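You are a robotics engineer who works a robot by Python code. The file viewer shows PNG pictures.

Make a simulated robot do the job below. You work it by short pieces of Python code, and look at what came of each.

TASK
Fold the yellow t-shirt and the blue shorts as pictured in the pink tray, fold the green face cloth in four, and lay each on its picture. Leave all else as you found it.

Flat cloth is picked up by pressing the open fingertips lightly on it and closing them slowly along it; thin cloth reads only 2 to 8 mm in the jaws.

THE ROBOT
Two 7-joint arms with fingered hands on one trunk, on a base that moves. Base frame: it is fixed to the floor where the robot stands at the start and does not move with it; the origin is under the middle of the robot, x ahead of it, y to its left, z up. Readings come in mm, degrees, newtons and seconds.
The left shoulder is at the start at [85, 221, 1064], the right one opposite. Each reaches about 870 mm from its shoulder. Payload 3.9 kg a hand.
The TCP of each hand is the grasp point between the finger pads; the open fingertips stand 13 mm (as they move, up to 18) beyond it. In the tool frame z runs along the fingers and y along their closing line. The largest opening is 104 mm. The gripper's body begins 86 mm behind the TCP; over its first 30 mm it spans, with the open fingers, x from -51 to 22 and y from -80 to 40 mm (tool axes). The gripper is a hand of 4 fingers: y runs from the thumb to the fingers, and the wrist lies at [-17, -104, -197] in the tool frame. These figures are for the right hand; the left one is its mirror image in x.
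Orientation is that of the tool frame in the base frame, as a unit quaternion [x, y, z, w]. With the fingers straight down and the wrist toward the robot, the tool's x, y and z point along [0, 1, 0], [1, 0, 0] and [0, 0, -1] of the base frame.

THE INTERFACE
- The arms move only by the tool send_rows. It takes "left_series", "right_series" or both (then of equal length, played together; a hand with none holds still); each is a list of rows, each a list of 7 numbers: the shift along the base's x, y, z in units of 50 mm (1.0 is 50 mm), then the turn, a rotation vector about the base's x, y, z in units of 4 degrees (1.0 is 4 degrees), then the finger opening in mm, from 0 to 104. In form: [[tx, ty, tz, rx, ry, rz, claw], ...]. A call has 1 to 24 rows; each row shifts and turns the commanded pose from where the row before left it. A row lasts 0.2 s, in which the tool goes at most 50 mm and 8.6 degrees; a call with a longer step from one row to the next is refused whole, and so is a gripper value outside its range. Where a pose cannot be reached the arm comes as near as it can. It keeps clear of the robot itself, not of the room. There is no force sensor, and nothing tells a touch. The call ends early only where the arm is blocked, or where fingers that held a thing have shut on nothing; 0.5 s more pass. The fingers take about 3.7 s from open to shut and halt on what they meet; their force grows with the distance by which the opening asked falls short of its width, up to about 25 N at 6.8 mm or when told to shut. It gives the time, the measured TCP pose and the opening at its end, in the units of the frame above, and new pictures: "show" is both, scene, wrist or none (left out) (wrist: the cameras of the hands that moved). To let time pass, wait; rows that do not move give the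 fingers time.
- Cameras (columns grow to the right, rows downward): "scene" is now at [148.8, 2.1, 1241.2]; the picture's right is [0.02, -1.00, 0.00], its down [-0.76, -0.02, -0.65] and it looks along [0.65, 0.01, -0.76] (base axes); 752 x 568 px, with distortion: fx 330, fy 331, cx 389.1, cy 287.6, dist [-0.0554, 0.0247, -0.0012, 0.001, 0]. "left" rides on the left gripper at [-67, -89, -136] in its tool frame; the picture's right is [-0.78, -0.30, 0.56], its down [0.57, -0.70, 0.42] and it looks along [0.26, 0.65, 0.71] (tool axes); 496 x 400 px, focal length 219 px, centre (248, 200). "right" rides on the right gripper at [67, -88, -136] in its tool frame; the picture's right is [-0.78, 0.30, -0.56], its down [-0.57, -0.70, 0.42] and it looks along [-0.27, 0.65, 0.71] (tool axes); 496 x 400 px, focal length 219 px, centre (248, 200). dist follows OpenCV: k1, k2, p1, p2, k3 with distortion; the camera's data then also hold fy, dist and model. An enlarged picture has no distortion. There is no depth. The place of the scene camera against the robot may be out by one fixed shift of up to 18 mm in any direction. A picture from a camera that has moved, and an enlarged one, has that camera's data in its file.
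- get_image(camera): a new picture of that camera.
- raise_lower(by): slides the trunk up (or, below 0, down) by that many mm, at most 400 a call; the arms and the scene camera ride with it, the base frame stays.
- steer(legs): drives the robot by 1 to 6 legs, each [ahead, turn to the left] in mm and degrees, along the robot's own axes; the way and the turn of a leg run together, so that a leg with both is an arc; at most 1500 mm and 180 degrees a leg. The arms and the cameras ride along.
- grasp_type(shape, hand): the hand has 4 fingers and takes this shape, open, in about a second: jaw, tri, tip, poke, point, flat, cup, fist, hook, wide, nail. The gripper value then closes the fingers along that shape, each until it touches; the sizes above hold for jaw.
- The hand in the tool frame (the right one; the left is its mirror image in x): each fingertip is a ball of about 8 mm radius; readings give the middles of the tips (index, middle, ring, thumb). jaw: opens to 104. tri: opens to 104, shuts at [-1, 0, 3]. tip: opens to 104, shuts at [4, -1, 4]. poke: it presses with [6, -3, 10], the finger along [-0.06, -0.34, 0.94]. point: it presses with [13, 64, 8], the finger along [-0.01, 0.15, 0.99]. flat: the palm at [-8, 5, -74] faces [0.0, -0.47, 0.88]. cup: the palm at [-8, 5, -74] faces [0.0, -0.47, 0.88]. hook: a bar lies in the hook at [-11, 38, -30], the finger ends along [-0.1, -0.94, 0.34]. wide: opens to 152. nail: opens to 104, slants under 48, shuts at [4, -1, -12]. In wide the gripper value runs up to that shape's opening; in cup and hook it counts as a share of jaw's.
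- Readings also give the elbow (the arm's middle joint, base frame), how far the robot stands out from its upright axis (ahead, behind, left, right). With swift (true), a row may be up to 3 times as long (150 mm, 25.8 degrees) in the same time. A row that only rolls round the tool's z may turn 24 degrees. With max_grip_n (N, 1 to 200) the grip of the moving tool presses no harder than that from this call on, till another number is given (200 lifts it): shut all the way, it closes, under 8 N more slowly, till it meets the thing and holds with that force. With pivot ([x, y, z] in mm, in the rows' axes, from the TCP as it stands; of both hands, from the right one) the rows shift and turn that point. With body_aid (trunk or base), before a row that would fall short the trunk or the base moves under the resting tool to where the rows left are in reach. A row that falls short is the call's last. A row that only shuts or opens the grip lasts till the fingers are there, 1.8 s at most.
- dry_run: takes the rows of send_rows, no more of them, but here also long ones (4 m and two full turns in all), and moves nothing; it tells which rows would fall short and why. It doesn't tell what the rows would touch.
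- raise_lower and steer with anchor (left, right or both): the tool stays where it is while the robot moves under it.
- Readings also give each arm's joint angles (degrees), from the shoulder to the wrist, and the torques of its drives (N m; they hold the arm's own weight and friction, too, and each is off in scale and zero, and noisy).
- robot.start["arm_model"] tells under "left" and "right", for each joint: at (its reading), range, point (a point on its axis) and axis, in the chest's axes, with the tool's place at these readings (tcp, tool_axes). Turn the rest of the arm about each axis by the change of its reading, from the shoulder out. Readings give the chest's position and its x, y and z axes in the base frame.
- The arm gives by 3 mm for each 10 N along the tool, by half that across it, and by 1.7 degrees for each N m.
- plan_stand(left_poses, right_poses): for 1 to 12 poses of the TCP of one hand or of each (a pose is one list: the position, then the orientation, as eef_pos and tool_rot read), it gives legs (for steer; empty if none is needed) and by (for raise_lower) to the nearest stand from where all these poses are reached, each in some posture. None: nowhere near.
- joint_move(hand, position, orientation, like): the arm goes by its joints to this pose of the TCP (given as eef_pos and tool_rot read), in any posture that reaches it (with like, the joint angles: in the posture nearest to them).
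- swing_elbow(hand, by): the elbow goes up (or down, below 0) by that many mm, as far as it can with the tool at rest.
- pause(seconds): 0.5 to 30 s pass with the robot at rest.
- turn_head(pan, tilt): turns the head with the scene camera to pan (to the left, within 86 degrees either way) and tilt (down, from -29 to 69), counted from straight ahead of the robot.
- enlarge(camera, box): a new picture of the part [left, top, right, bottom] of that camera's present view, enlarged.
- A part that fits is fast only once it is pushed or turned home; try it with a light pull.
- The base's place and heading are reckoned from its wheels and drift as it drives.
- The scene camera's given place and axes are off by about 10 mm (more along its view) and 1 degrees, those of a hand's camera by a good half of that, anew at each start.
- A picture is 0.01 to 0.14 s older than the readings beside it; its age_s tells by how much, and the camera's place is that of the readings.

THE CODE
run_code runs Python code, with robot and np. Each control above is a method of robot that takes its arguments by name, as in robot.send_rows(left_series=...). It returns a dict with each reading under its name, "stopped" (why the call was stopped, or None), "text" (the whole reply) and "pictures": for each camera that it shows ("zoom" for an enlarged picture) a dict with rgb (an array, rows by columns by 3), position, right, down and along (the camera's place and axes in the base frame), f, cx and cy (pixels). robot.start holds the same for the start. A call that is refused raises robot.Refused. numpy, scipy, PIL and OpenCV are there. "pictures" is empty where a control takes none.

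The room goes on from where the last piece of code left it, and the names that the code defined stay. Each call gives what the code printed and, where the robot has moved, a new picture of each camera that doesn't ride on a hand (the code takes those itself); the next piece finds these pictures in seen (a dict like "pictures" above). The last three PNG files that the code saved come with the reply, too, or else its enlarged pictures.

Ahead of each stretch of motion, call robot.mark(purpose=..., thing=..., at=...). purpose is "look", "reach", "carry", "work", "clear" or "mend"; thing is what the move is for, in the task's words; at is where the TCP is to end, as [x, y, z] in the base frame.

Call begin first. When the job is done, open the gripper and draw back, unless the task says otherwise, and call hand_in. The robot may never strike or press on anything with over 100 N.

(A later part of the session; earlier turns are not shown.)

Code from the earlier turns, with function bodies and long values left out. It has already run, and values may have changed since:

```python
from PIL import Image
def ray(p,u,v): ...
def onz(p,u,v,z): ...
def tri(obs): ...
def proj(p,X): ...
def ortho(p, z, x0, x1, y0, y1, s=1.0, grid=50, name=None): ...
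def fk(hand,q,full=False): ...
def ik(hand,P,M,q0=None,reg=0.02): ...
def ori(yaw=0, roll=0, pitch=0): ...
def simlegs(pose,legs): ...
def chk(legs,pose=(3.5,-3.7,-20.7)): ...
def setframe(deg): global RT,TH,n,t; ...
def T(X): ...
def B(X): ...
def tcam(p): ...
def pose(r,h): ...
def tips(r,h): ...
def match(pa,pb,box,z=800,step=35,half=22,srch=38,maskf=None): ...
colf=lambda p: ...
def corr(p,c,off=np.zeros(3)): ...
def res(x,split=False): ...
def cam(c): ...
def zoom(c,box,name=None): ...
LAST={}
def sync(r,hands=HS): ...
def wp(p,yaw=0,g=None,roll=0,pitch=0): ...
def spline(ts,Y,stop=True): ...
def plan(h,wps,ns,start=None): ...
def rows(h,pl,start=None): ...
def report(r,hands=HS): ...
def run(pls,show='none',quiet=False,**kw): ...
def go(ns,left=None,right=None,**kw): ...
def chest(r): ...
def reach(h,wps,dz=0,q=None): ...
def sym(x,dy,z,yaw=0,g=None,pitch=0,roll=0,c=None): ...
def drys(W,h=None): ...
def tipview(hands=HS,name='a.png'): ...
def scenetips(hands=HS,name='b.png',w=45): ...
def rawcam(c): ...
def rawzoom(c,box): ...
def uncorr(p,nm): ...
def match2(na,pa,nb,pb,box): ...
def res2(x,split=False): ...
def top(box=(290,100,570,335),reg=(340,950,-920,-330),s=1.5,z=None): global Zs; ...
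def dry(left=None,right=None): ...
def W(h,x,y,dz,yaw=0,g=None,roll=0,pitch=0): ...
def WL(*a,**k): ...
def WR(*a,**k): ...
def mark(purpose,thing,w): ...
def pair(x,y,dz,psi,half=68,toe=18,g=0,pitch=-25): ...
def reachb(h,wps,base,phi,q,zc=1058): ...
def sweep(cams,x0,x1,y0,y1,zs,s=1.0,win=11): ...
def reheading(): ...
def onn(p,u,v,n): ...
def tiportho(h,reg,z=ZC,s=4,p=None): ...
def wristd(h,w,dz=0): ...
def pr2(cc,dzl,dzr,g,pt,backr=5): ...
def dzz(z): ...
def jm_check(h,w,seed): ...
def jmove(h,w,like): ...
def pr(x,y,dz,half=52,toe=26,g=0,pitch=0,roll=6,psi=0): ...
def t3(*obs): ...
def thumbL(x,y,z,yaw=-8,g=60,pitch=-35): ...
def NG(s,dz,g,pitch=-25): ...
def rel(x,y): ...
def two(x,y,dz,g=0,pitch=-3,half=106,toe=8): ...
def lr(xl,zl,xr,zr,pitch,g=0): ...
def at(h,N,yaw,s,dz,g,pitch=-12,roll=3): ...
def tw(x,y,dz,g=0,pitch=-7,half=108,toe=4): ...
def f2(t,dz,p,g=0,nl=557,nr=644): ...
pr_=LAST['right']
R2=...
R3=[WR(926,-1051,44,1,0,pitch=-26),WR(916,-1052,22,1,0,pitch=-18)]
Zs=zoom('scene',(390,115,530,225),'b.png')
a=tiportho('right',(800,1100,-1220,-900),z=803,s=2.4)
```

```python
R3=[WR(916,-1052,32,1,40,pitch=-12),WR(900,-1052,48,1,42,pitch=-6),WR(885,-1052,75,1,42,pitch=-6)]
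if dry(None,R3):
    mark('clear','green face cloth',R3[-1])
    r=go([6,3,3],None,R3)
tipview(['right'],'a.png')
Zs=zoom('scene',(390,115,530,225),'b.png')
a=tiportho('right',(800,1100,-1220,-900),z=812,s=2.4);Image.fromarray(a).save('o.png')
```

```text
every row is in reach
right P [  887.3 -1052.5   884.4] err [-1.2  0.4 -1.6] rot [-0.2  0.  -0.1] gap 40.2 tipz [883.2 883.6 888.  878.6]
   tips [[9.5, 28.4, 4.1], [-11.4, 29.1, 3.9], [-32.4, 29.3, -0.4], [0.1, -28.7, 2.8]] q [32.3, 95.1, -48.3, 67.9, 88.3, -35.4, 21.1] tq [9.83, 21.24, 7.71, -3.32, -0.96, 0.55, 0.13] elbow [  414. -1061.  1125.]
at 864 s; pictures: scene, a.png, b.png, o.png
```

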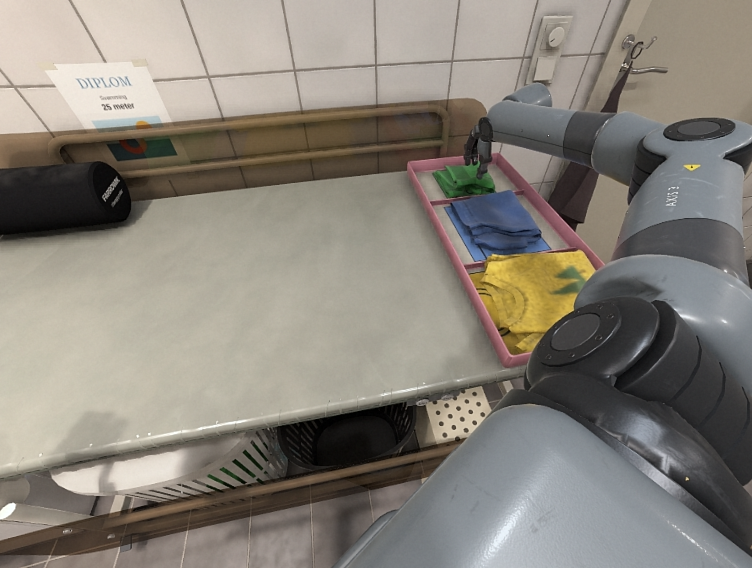

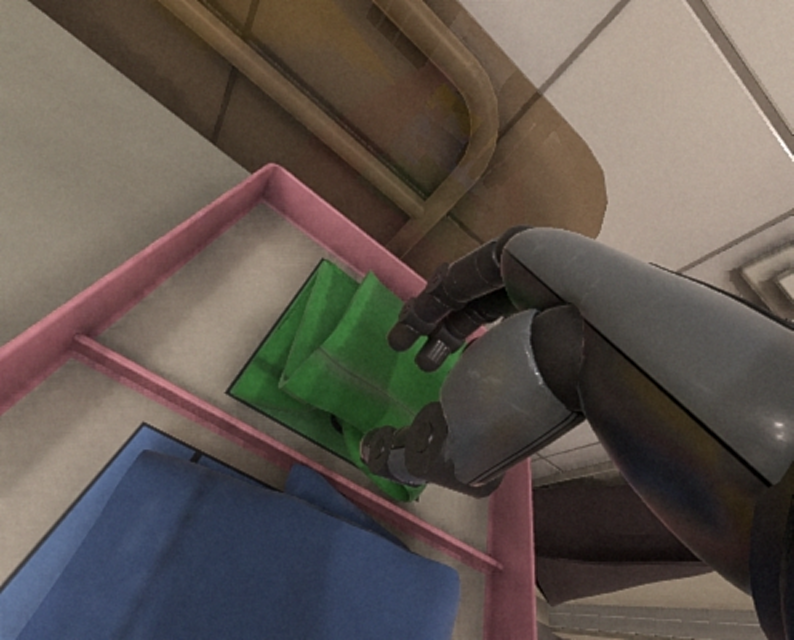

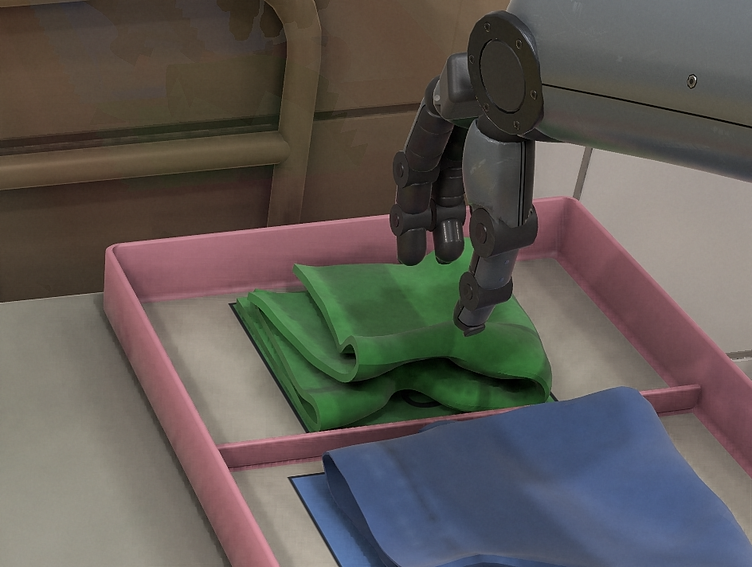

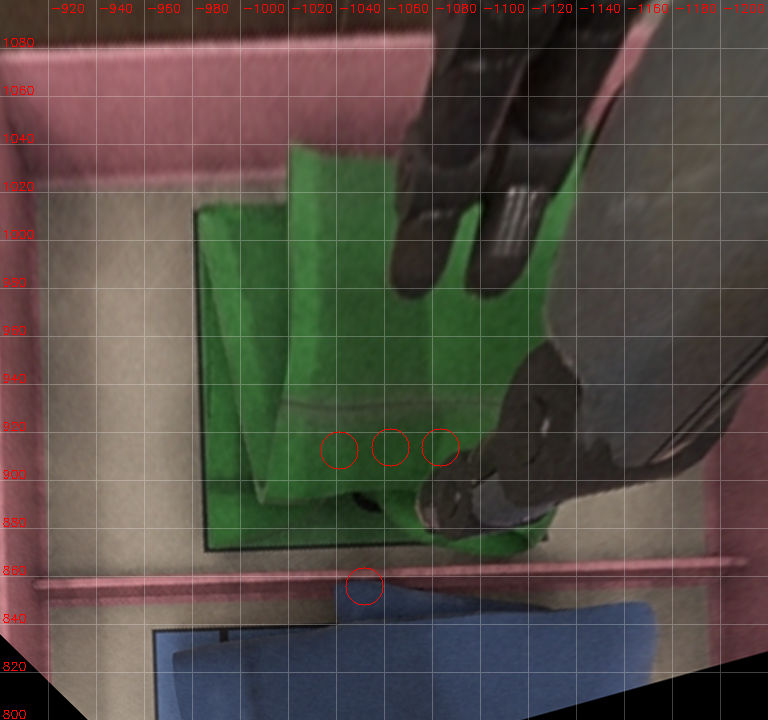

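```python
zoom('scene',(390,115,530,225),'b.png')
tipview(['right'],'a.png')
import inspect
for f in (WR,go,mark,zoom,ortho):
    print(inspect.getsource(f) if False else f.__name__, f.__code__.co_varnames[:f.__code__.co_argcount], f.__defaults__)
```

```text
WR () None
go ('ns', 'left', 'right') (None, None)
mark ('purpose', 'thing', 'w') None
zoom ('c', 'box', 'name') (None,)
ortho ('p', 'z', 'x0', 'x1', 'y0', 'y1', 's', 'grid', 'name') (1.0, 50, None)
at 864 s; pictures: b.png, a.png
```

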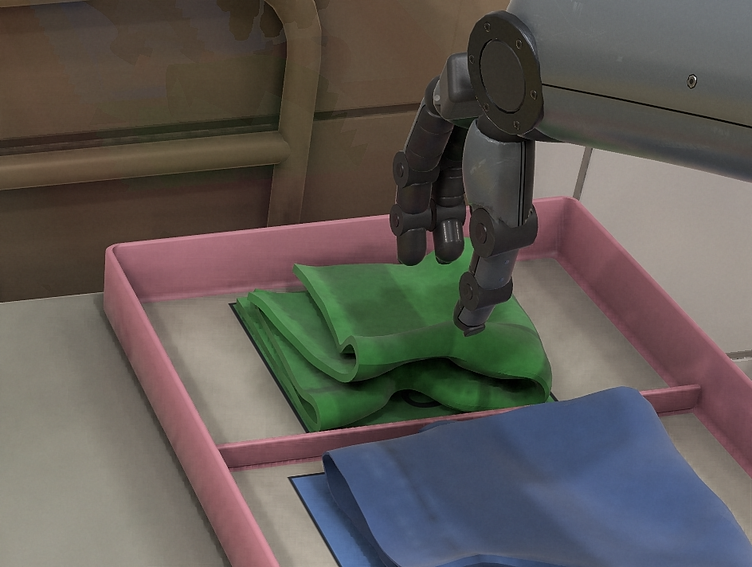

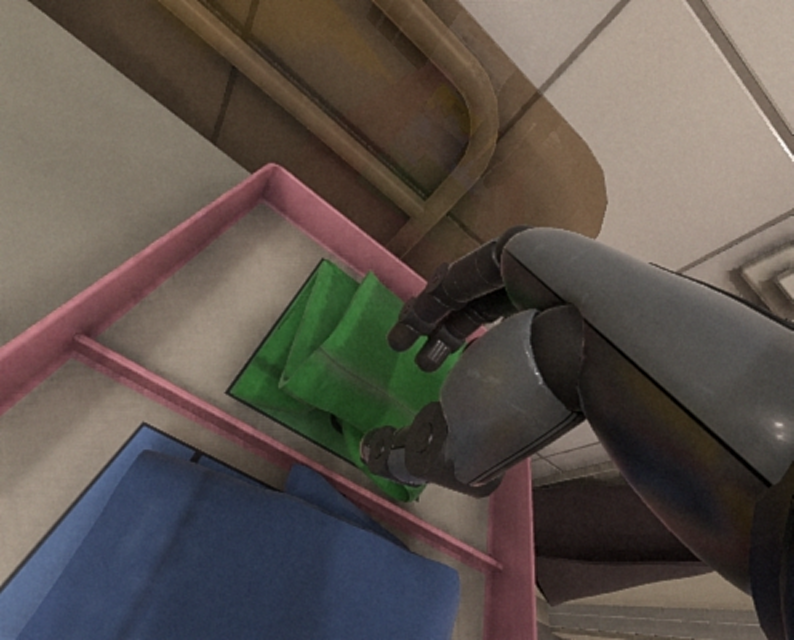

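```python
w1=WR(915,-1052,55,1,30,pitch=-6)
w2=WR(917,-1052,22,1,30,pitch=-6)
print(dry(None,[w1,w2]))
mark('work','green face cloth',w2)
go([2,3],None,[w1,w2])
zoom('scene',(390,115,530,225),'b.png')
tipview(['right'],'a.png')
```

```text
every row is in reach
True
right P [  918.7 -1053.    833.3] err [-1.7 -0.2  0.3] rot [-0.2  0.  -0.2] gap 29.5 tipz [831.3 832.  835.9 828.3]
   tips [[8.6, 23.3, 4.4], [-10.9, 22.5, 3.7], [-30.9, 22.7, -0.1], [0.1, -23.1, 2.6]] q [38.7, 80.2, -47.8, 48.9, 86.7, -36.3, 10.2] tq [11.44, 19.28, 5.52, -1.62, -0.99, 0.4, 0.09] elbow [  450. -1021.  1074.]
at 865 s; pictures: scene, b.png, a.png
```

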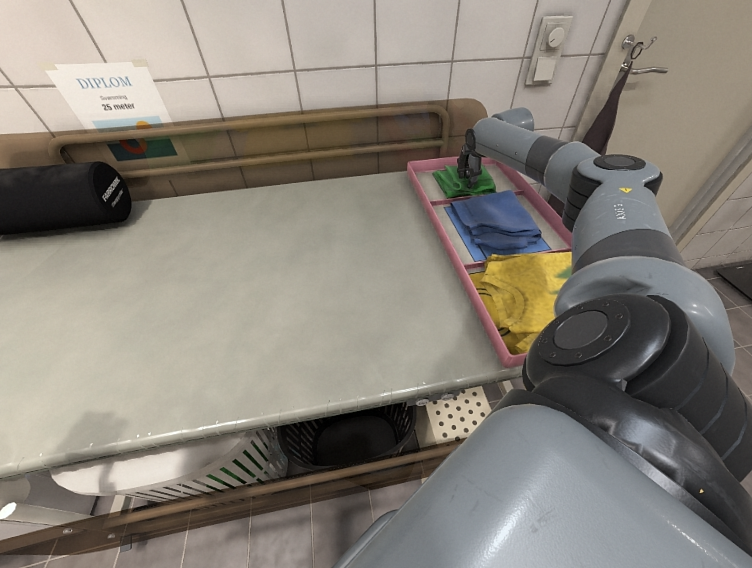

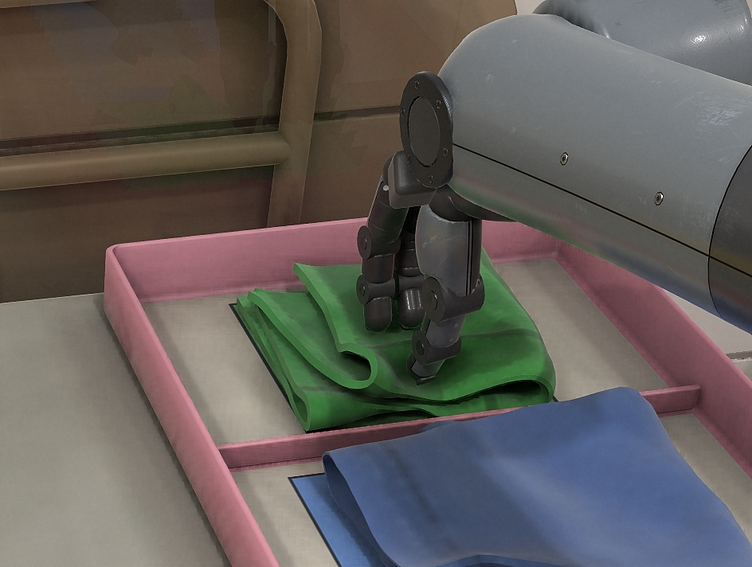

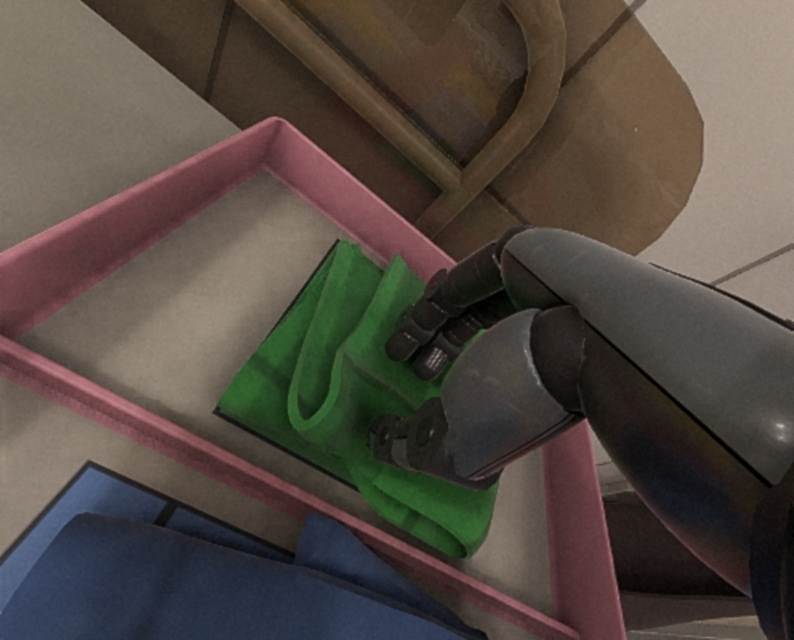

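```python
w3=WR(917,-1052,13,1,30,pitch=-6)
mark('work','green face cloth',w3)
go([2],None,[w3])
zoom('scene',(390,115,530,225),'c.png')
w4=WR(905,-1045,110,1,40,pitch=-6)
mark('clear','green face cloth',w4)
w35=WR(917,-1052,45,1,30,pitch=-6)
go([2,2],None,[w35,w4])
zoom('scene',(390,115,530,225),'b.png')
tipview(['right'],'a.png')
```

```text
right P [  918.9 -1053.4   828.5] err [-1.5 -0.6  4.5] rot [-0.2 -0.2 -0.2] gap 30.0 tipz [826.6 827.3 831.1 823.4]
   tips [[8.6, 23.3, 4.4], [-10.9, 22.5, 3.7], [-30.9, 22.7, -0.1], [0.1, -23.1, 2.6]] q [38.7, 79.3, -47.6, 47.8, 86.7, -35.9, 9.6] tq [8.67, 15.08, 3.93, -0.98, -0.37, -0.26, 0.06] elbow [  451. -1019.  1070.]
right P [  907.9 -1046.2   919.9] err [-0.6 -0.4 -1.1] rot [-0.2  0.  -0.2] gap 40.0 tipz [918.7 918.9 922.9 913.4]
   tips [[9.0, 27.2, 4.0], [-10.7, 28.0, 4.0], [-31.8, 28.0, 0.0], [-0.5, -28.7, 3.5]] q [40.2, 91.0, -47.2, 60.6, 87.1, -42.6, 16.2] tq [11.25, 19.36, 7.65, -2.08, -0.92, 0.53, 0.11] elbow [  432. -1046.  1121.]
at 867 s; pictures: scene, c.png, b.png, a.png
```

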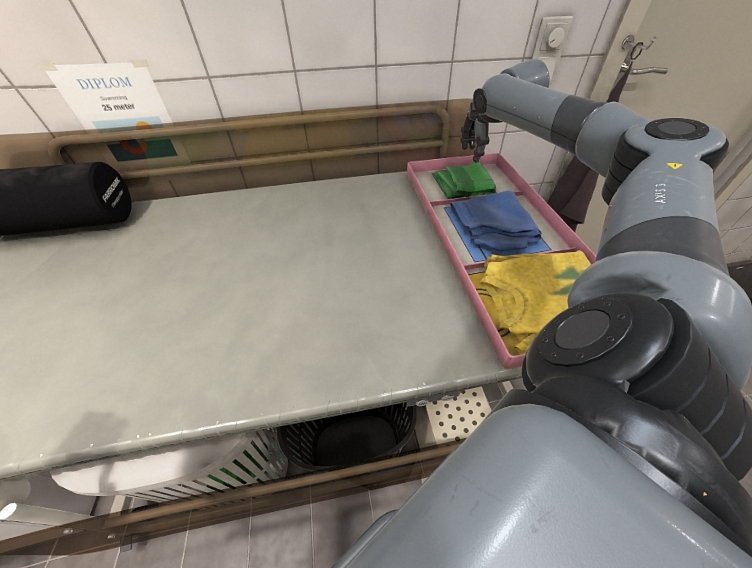

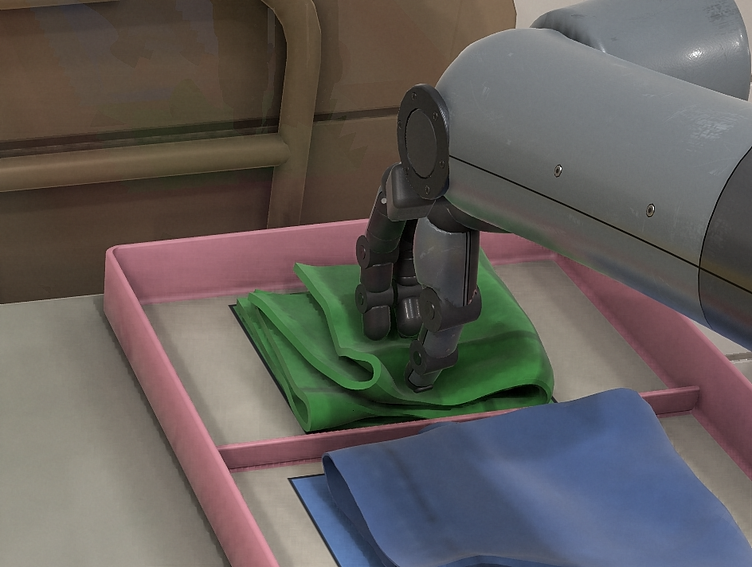

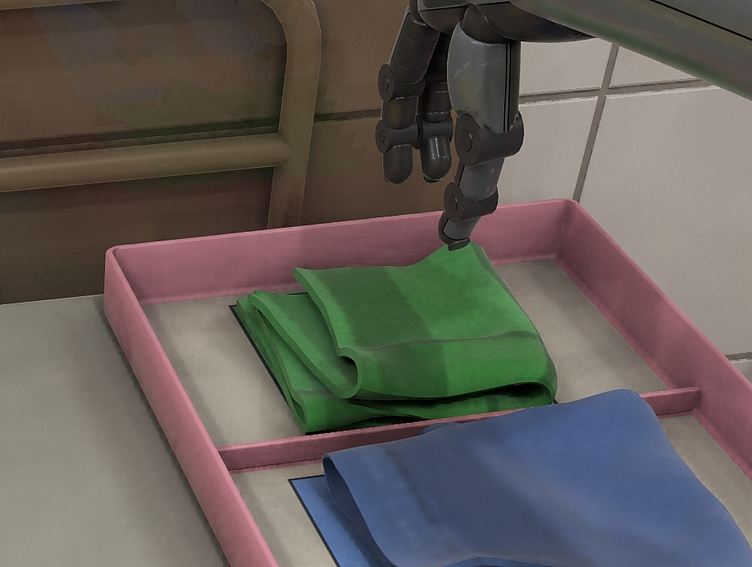

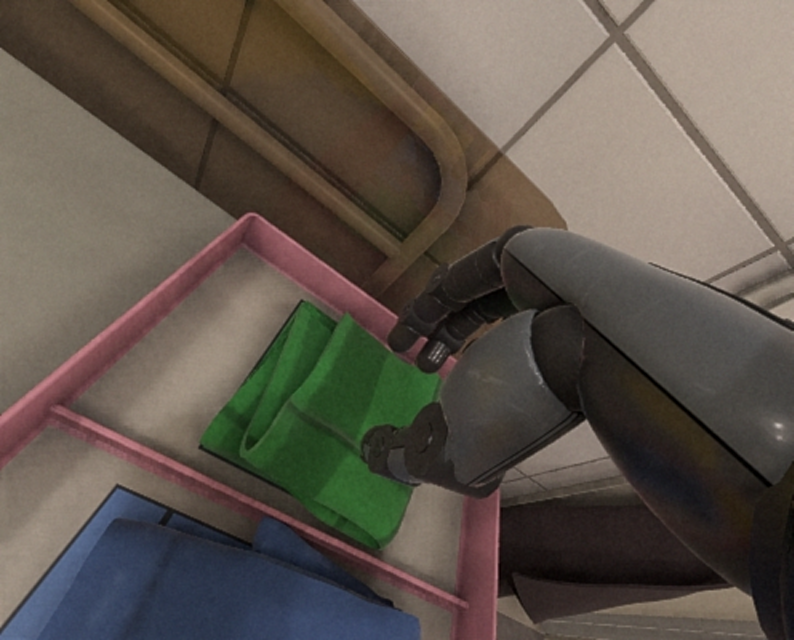

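```python
r=robot.enlarge(camera='scene',box=[415,145,515,220])
p=r['pictures']['zoom']
from PIL import Image
Image.fromarray(p['rgb']).save('z.png')
o=ortho(p,825,840,1060,-1180,-930,s=3,grid=25,name='o1.png')
o=ortho(p,808,840,1060,-1180,-930,s=3,grid=25,name='o2.png')
```

```text
at 867 s; pictures: z.png, o1.png, o2.png
```

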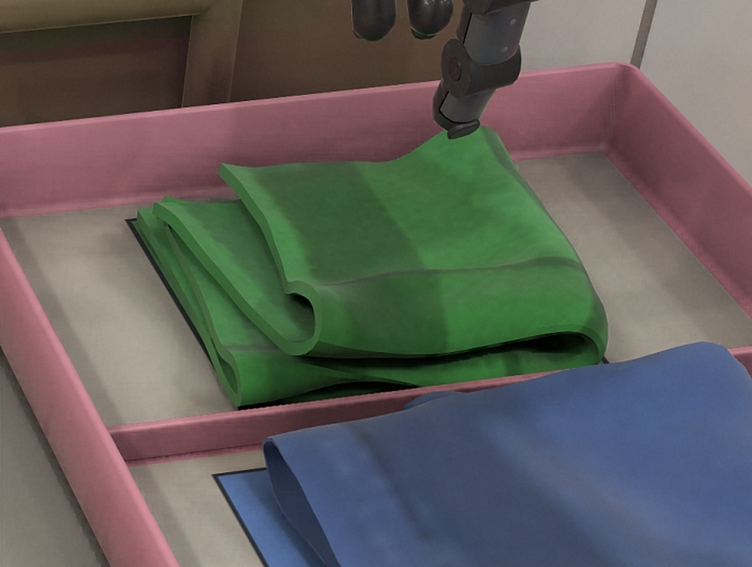

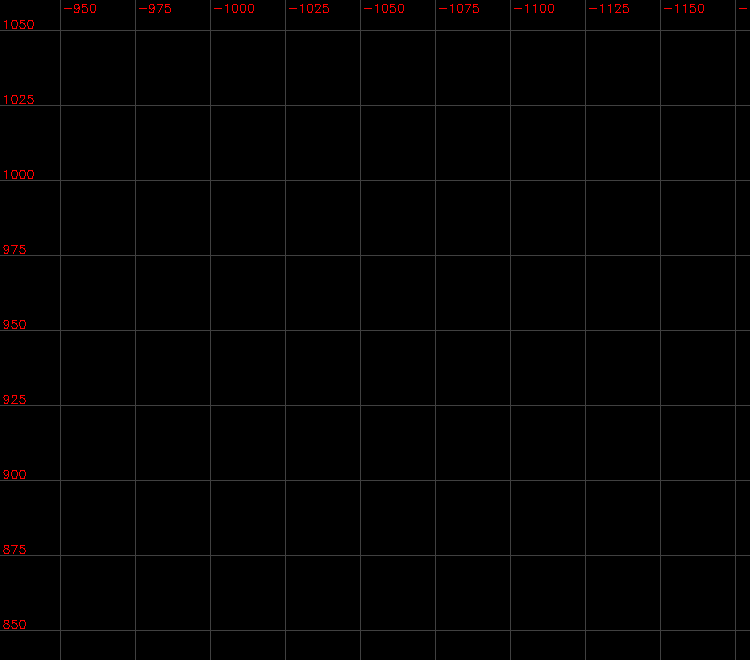

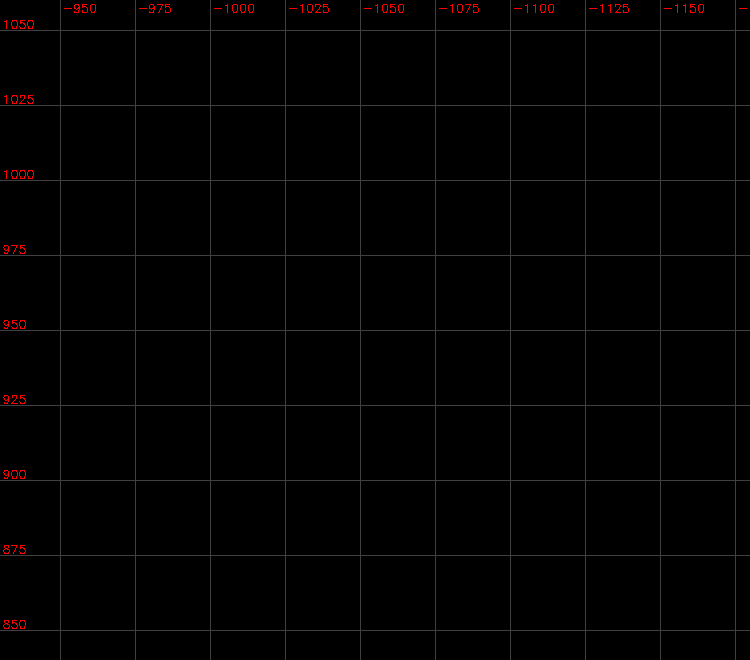

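```python
p=zoom('scene',(415,145,515,220),'z.png')
print(type(p), p.keys() if hasattr(p,'keys') else None)
o=ortho(p,825,840,1060,-1180,-930,s=3,grid=25,name='o1.png')
pr=cam('right')
o=ortho(pr,820,840,1060,-1180,-930,s=3,grid=25,name='o2.png')
```

```text
<class 'dict'> dict_keys(['position', 'right', 'down', 'along', 'f', 'cx', 'cy', 'age_s', 'rgb'])
at 867 s; pictures: z.png, o1.png, o2.png
```

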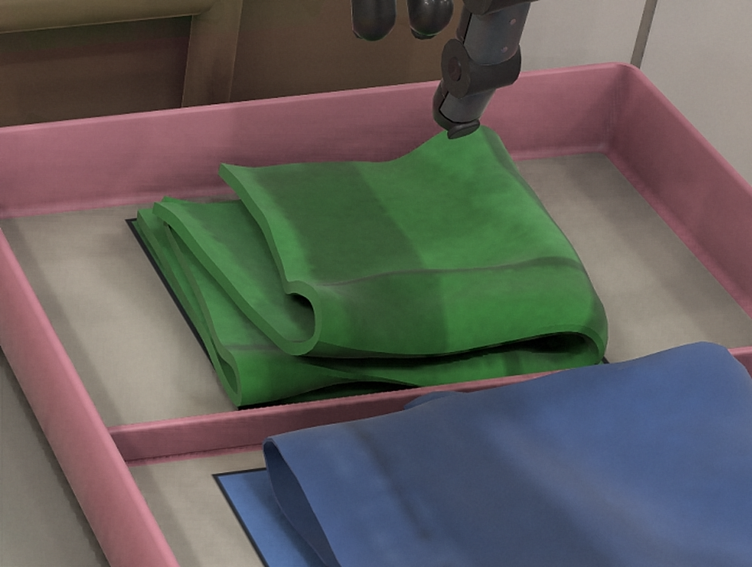

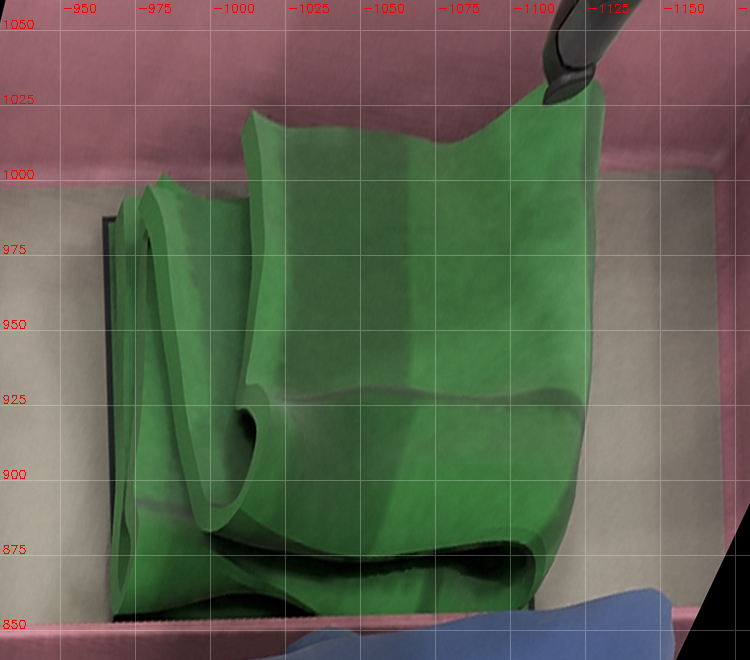

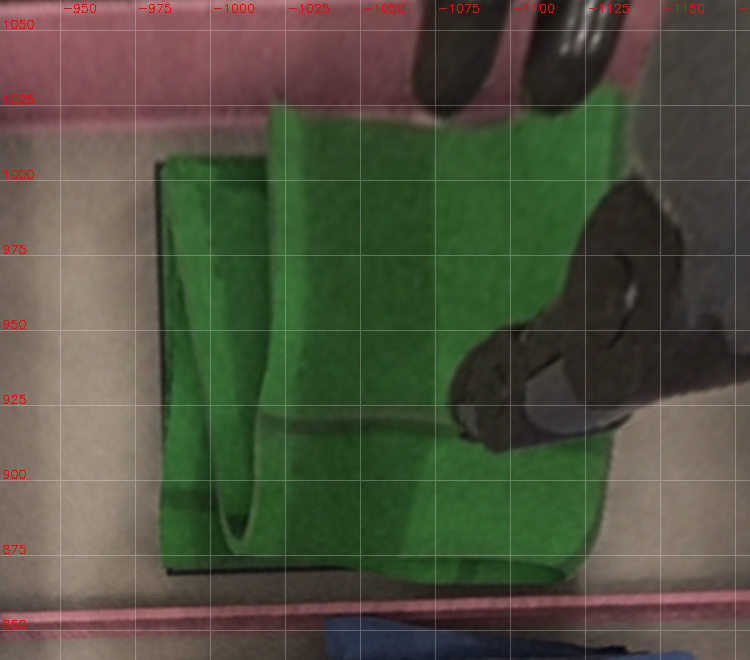

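```python
wa=WR(840,-985,150,3,45,pitch=-6)
wb=WR(640,-760,160,12,55,pitch=-6)
print(dry(None,[wa,wb]))
```

```text
every row is in reach
True
at 867 s; pictures: scene
```

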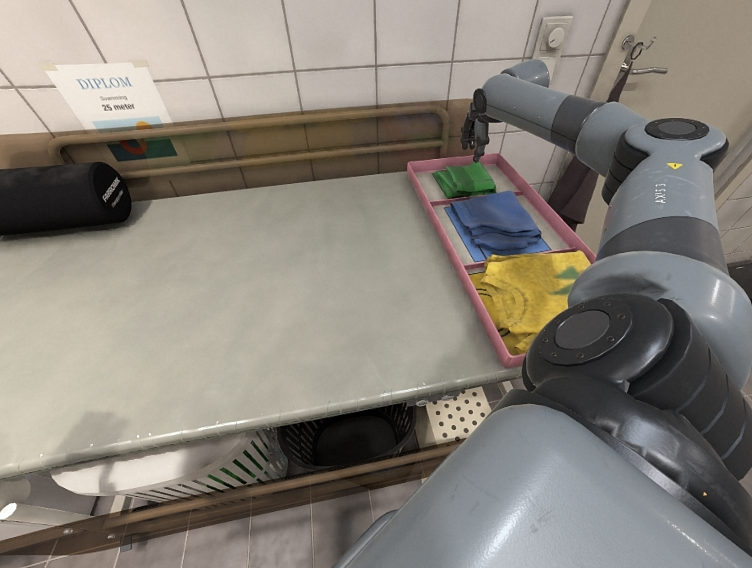

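```python
mark('clear','green face cloth',wb)
go([3,9],None,[wa,wb])
zoom('scene',(380,130,640,380),'b.png')
tipview(['right'],'a.png')
```

```text
right P [ 642.2 -760.7  969.8] err [-1.2  0.1 -1.2] rot [-0.1 -0.3 -0.2] gap 54.0 tipz [969.3 969.6 973.6 963.4]
   tips [[10.5, 35.6, 4.4], [-10.2, 35.2, 4.1], [-32.8, 35.2, 0.1], [-0.1, -36.0, 2.5]] q [34.9, 126.3, -42.7, 141.8, 60.5, -46.5, 82.9] tq [6.92, 11.06, 6.98, -4.15, -1.08, -0.07, 0.12] elbow [  322. -1073.  1254.]
at 870 s; pictures: scene, b.png, a.png
```

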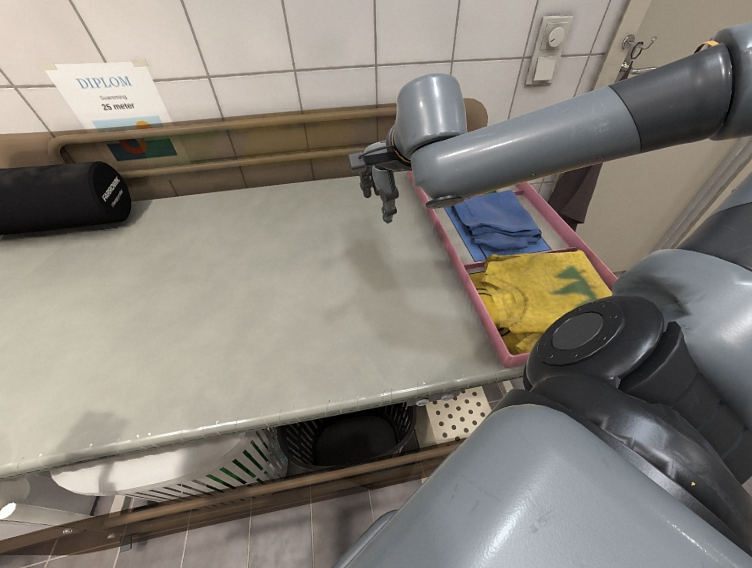

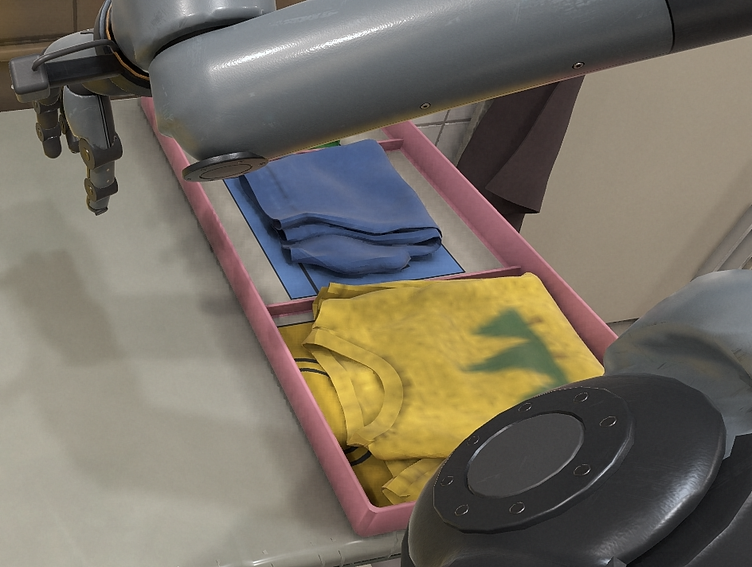

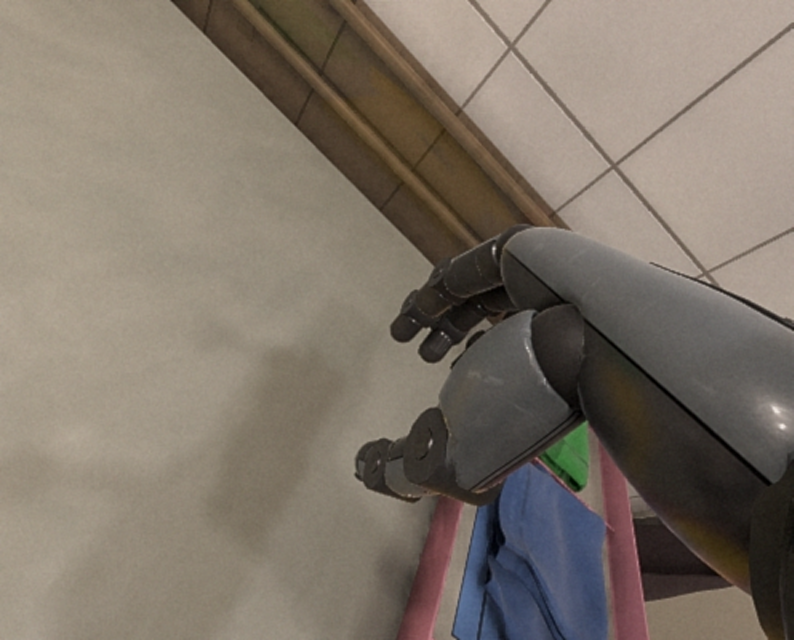

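```python
p=zoom('scene',(420,170,620,370),'z.png')
o=ortho(p,806,350,900,-1220,-880,s=1.5,grid=50,name='o1.png')
o=ortho(p,832,350,900,-1220,-880,s=1.5,grid=50,name='o2.png')
```

```text
at 870 s; pictures: z.png, o1.png, o2.png
```

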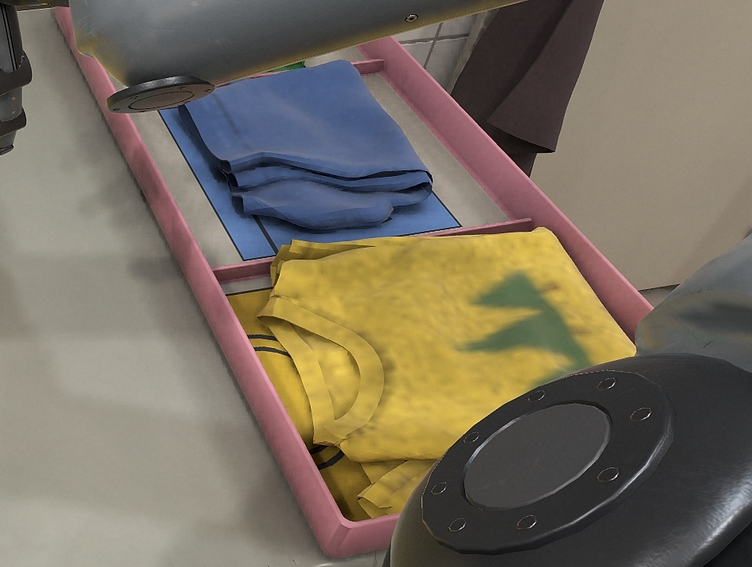

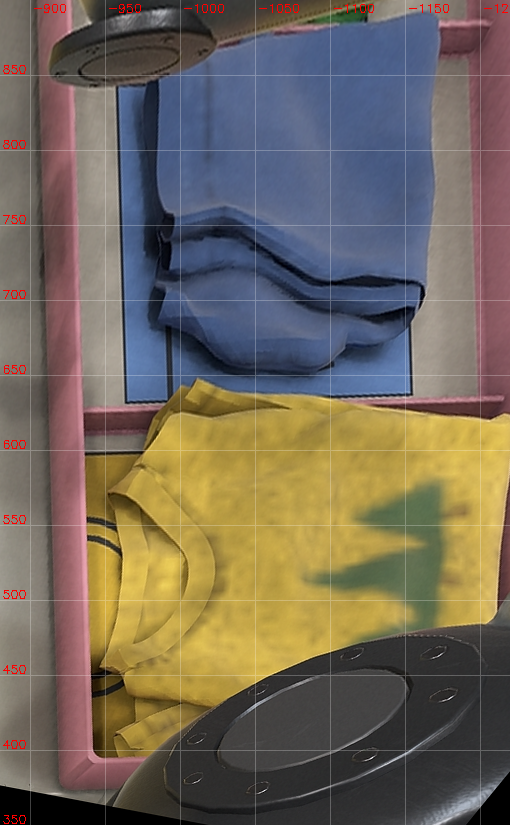

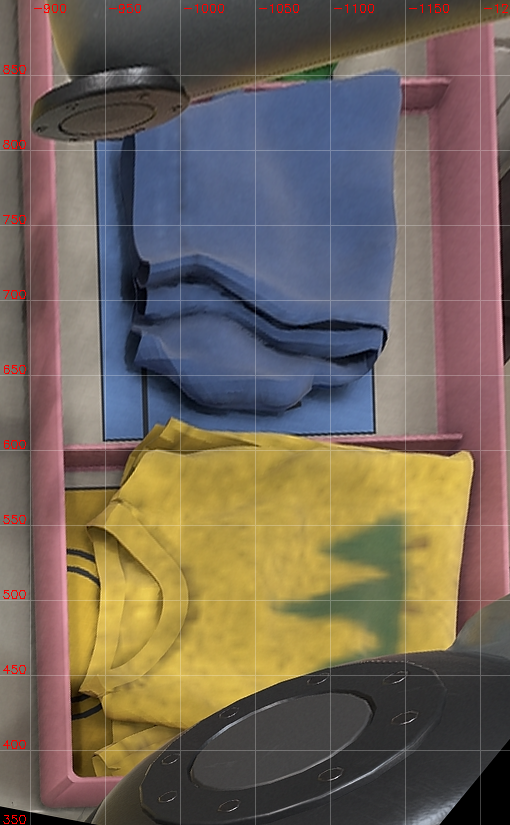

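Request:
hand_in()

```text
Handed in.
```

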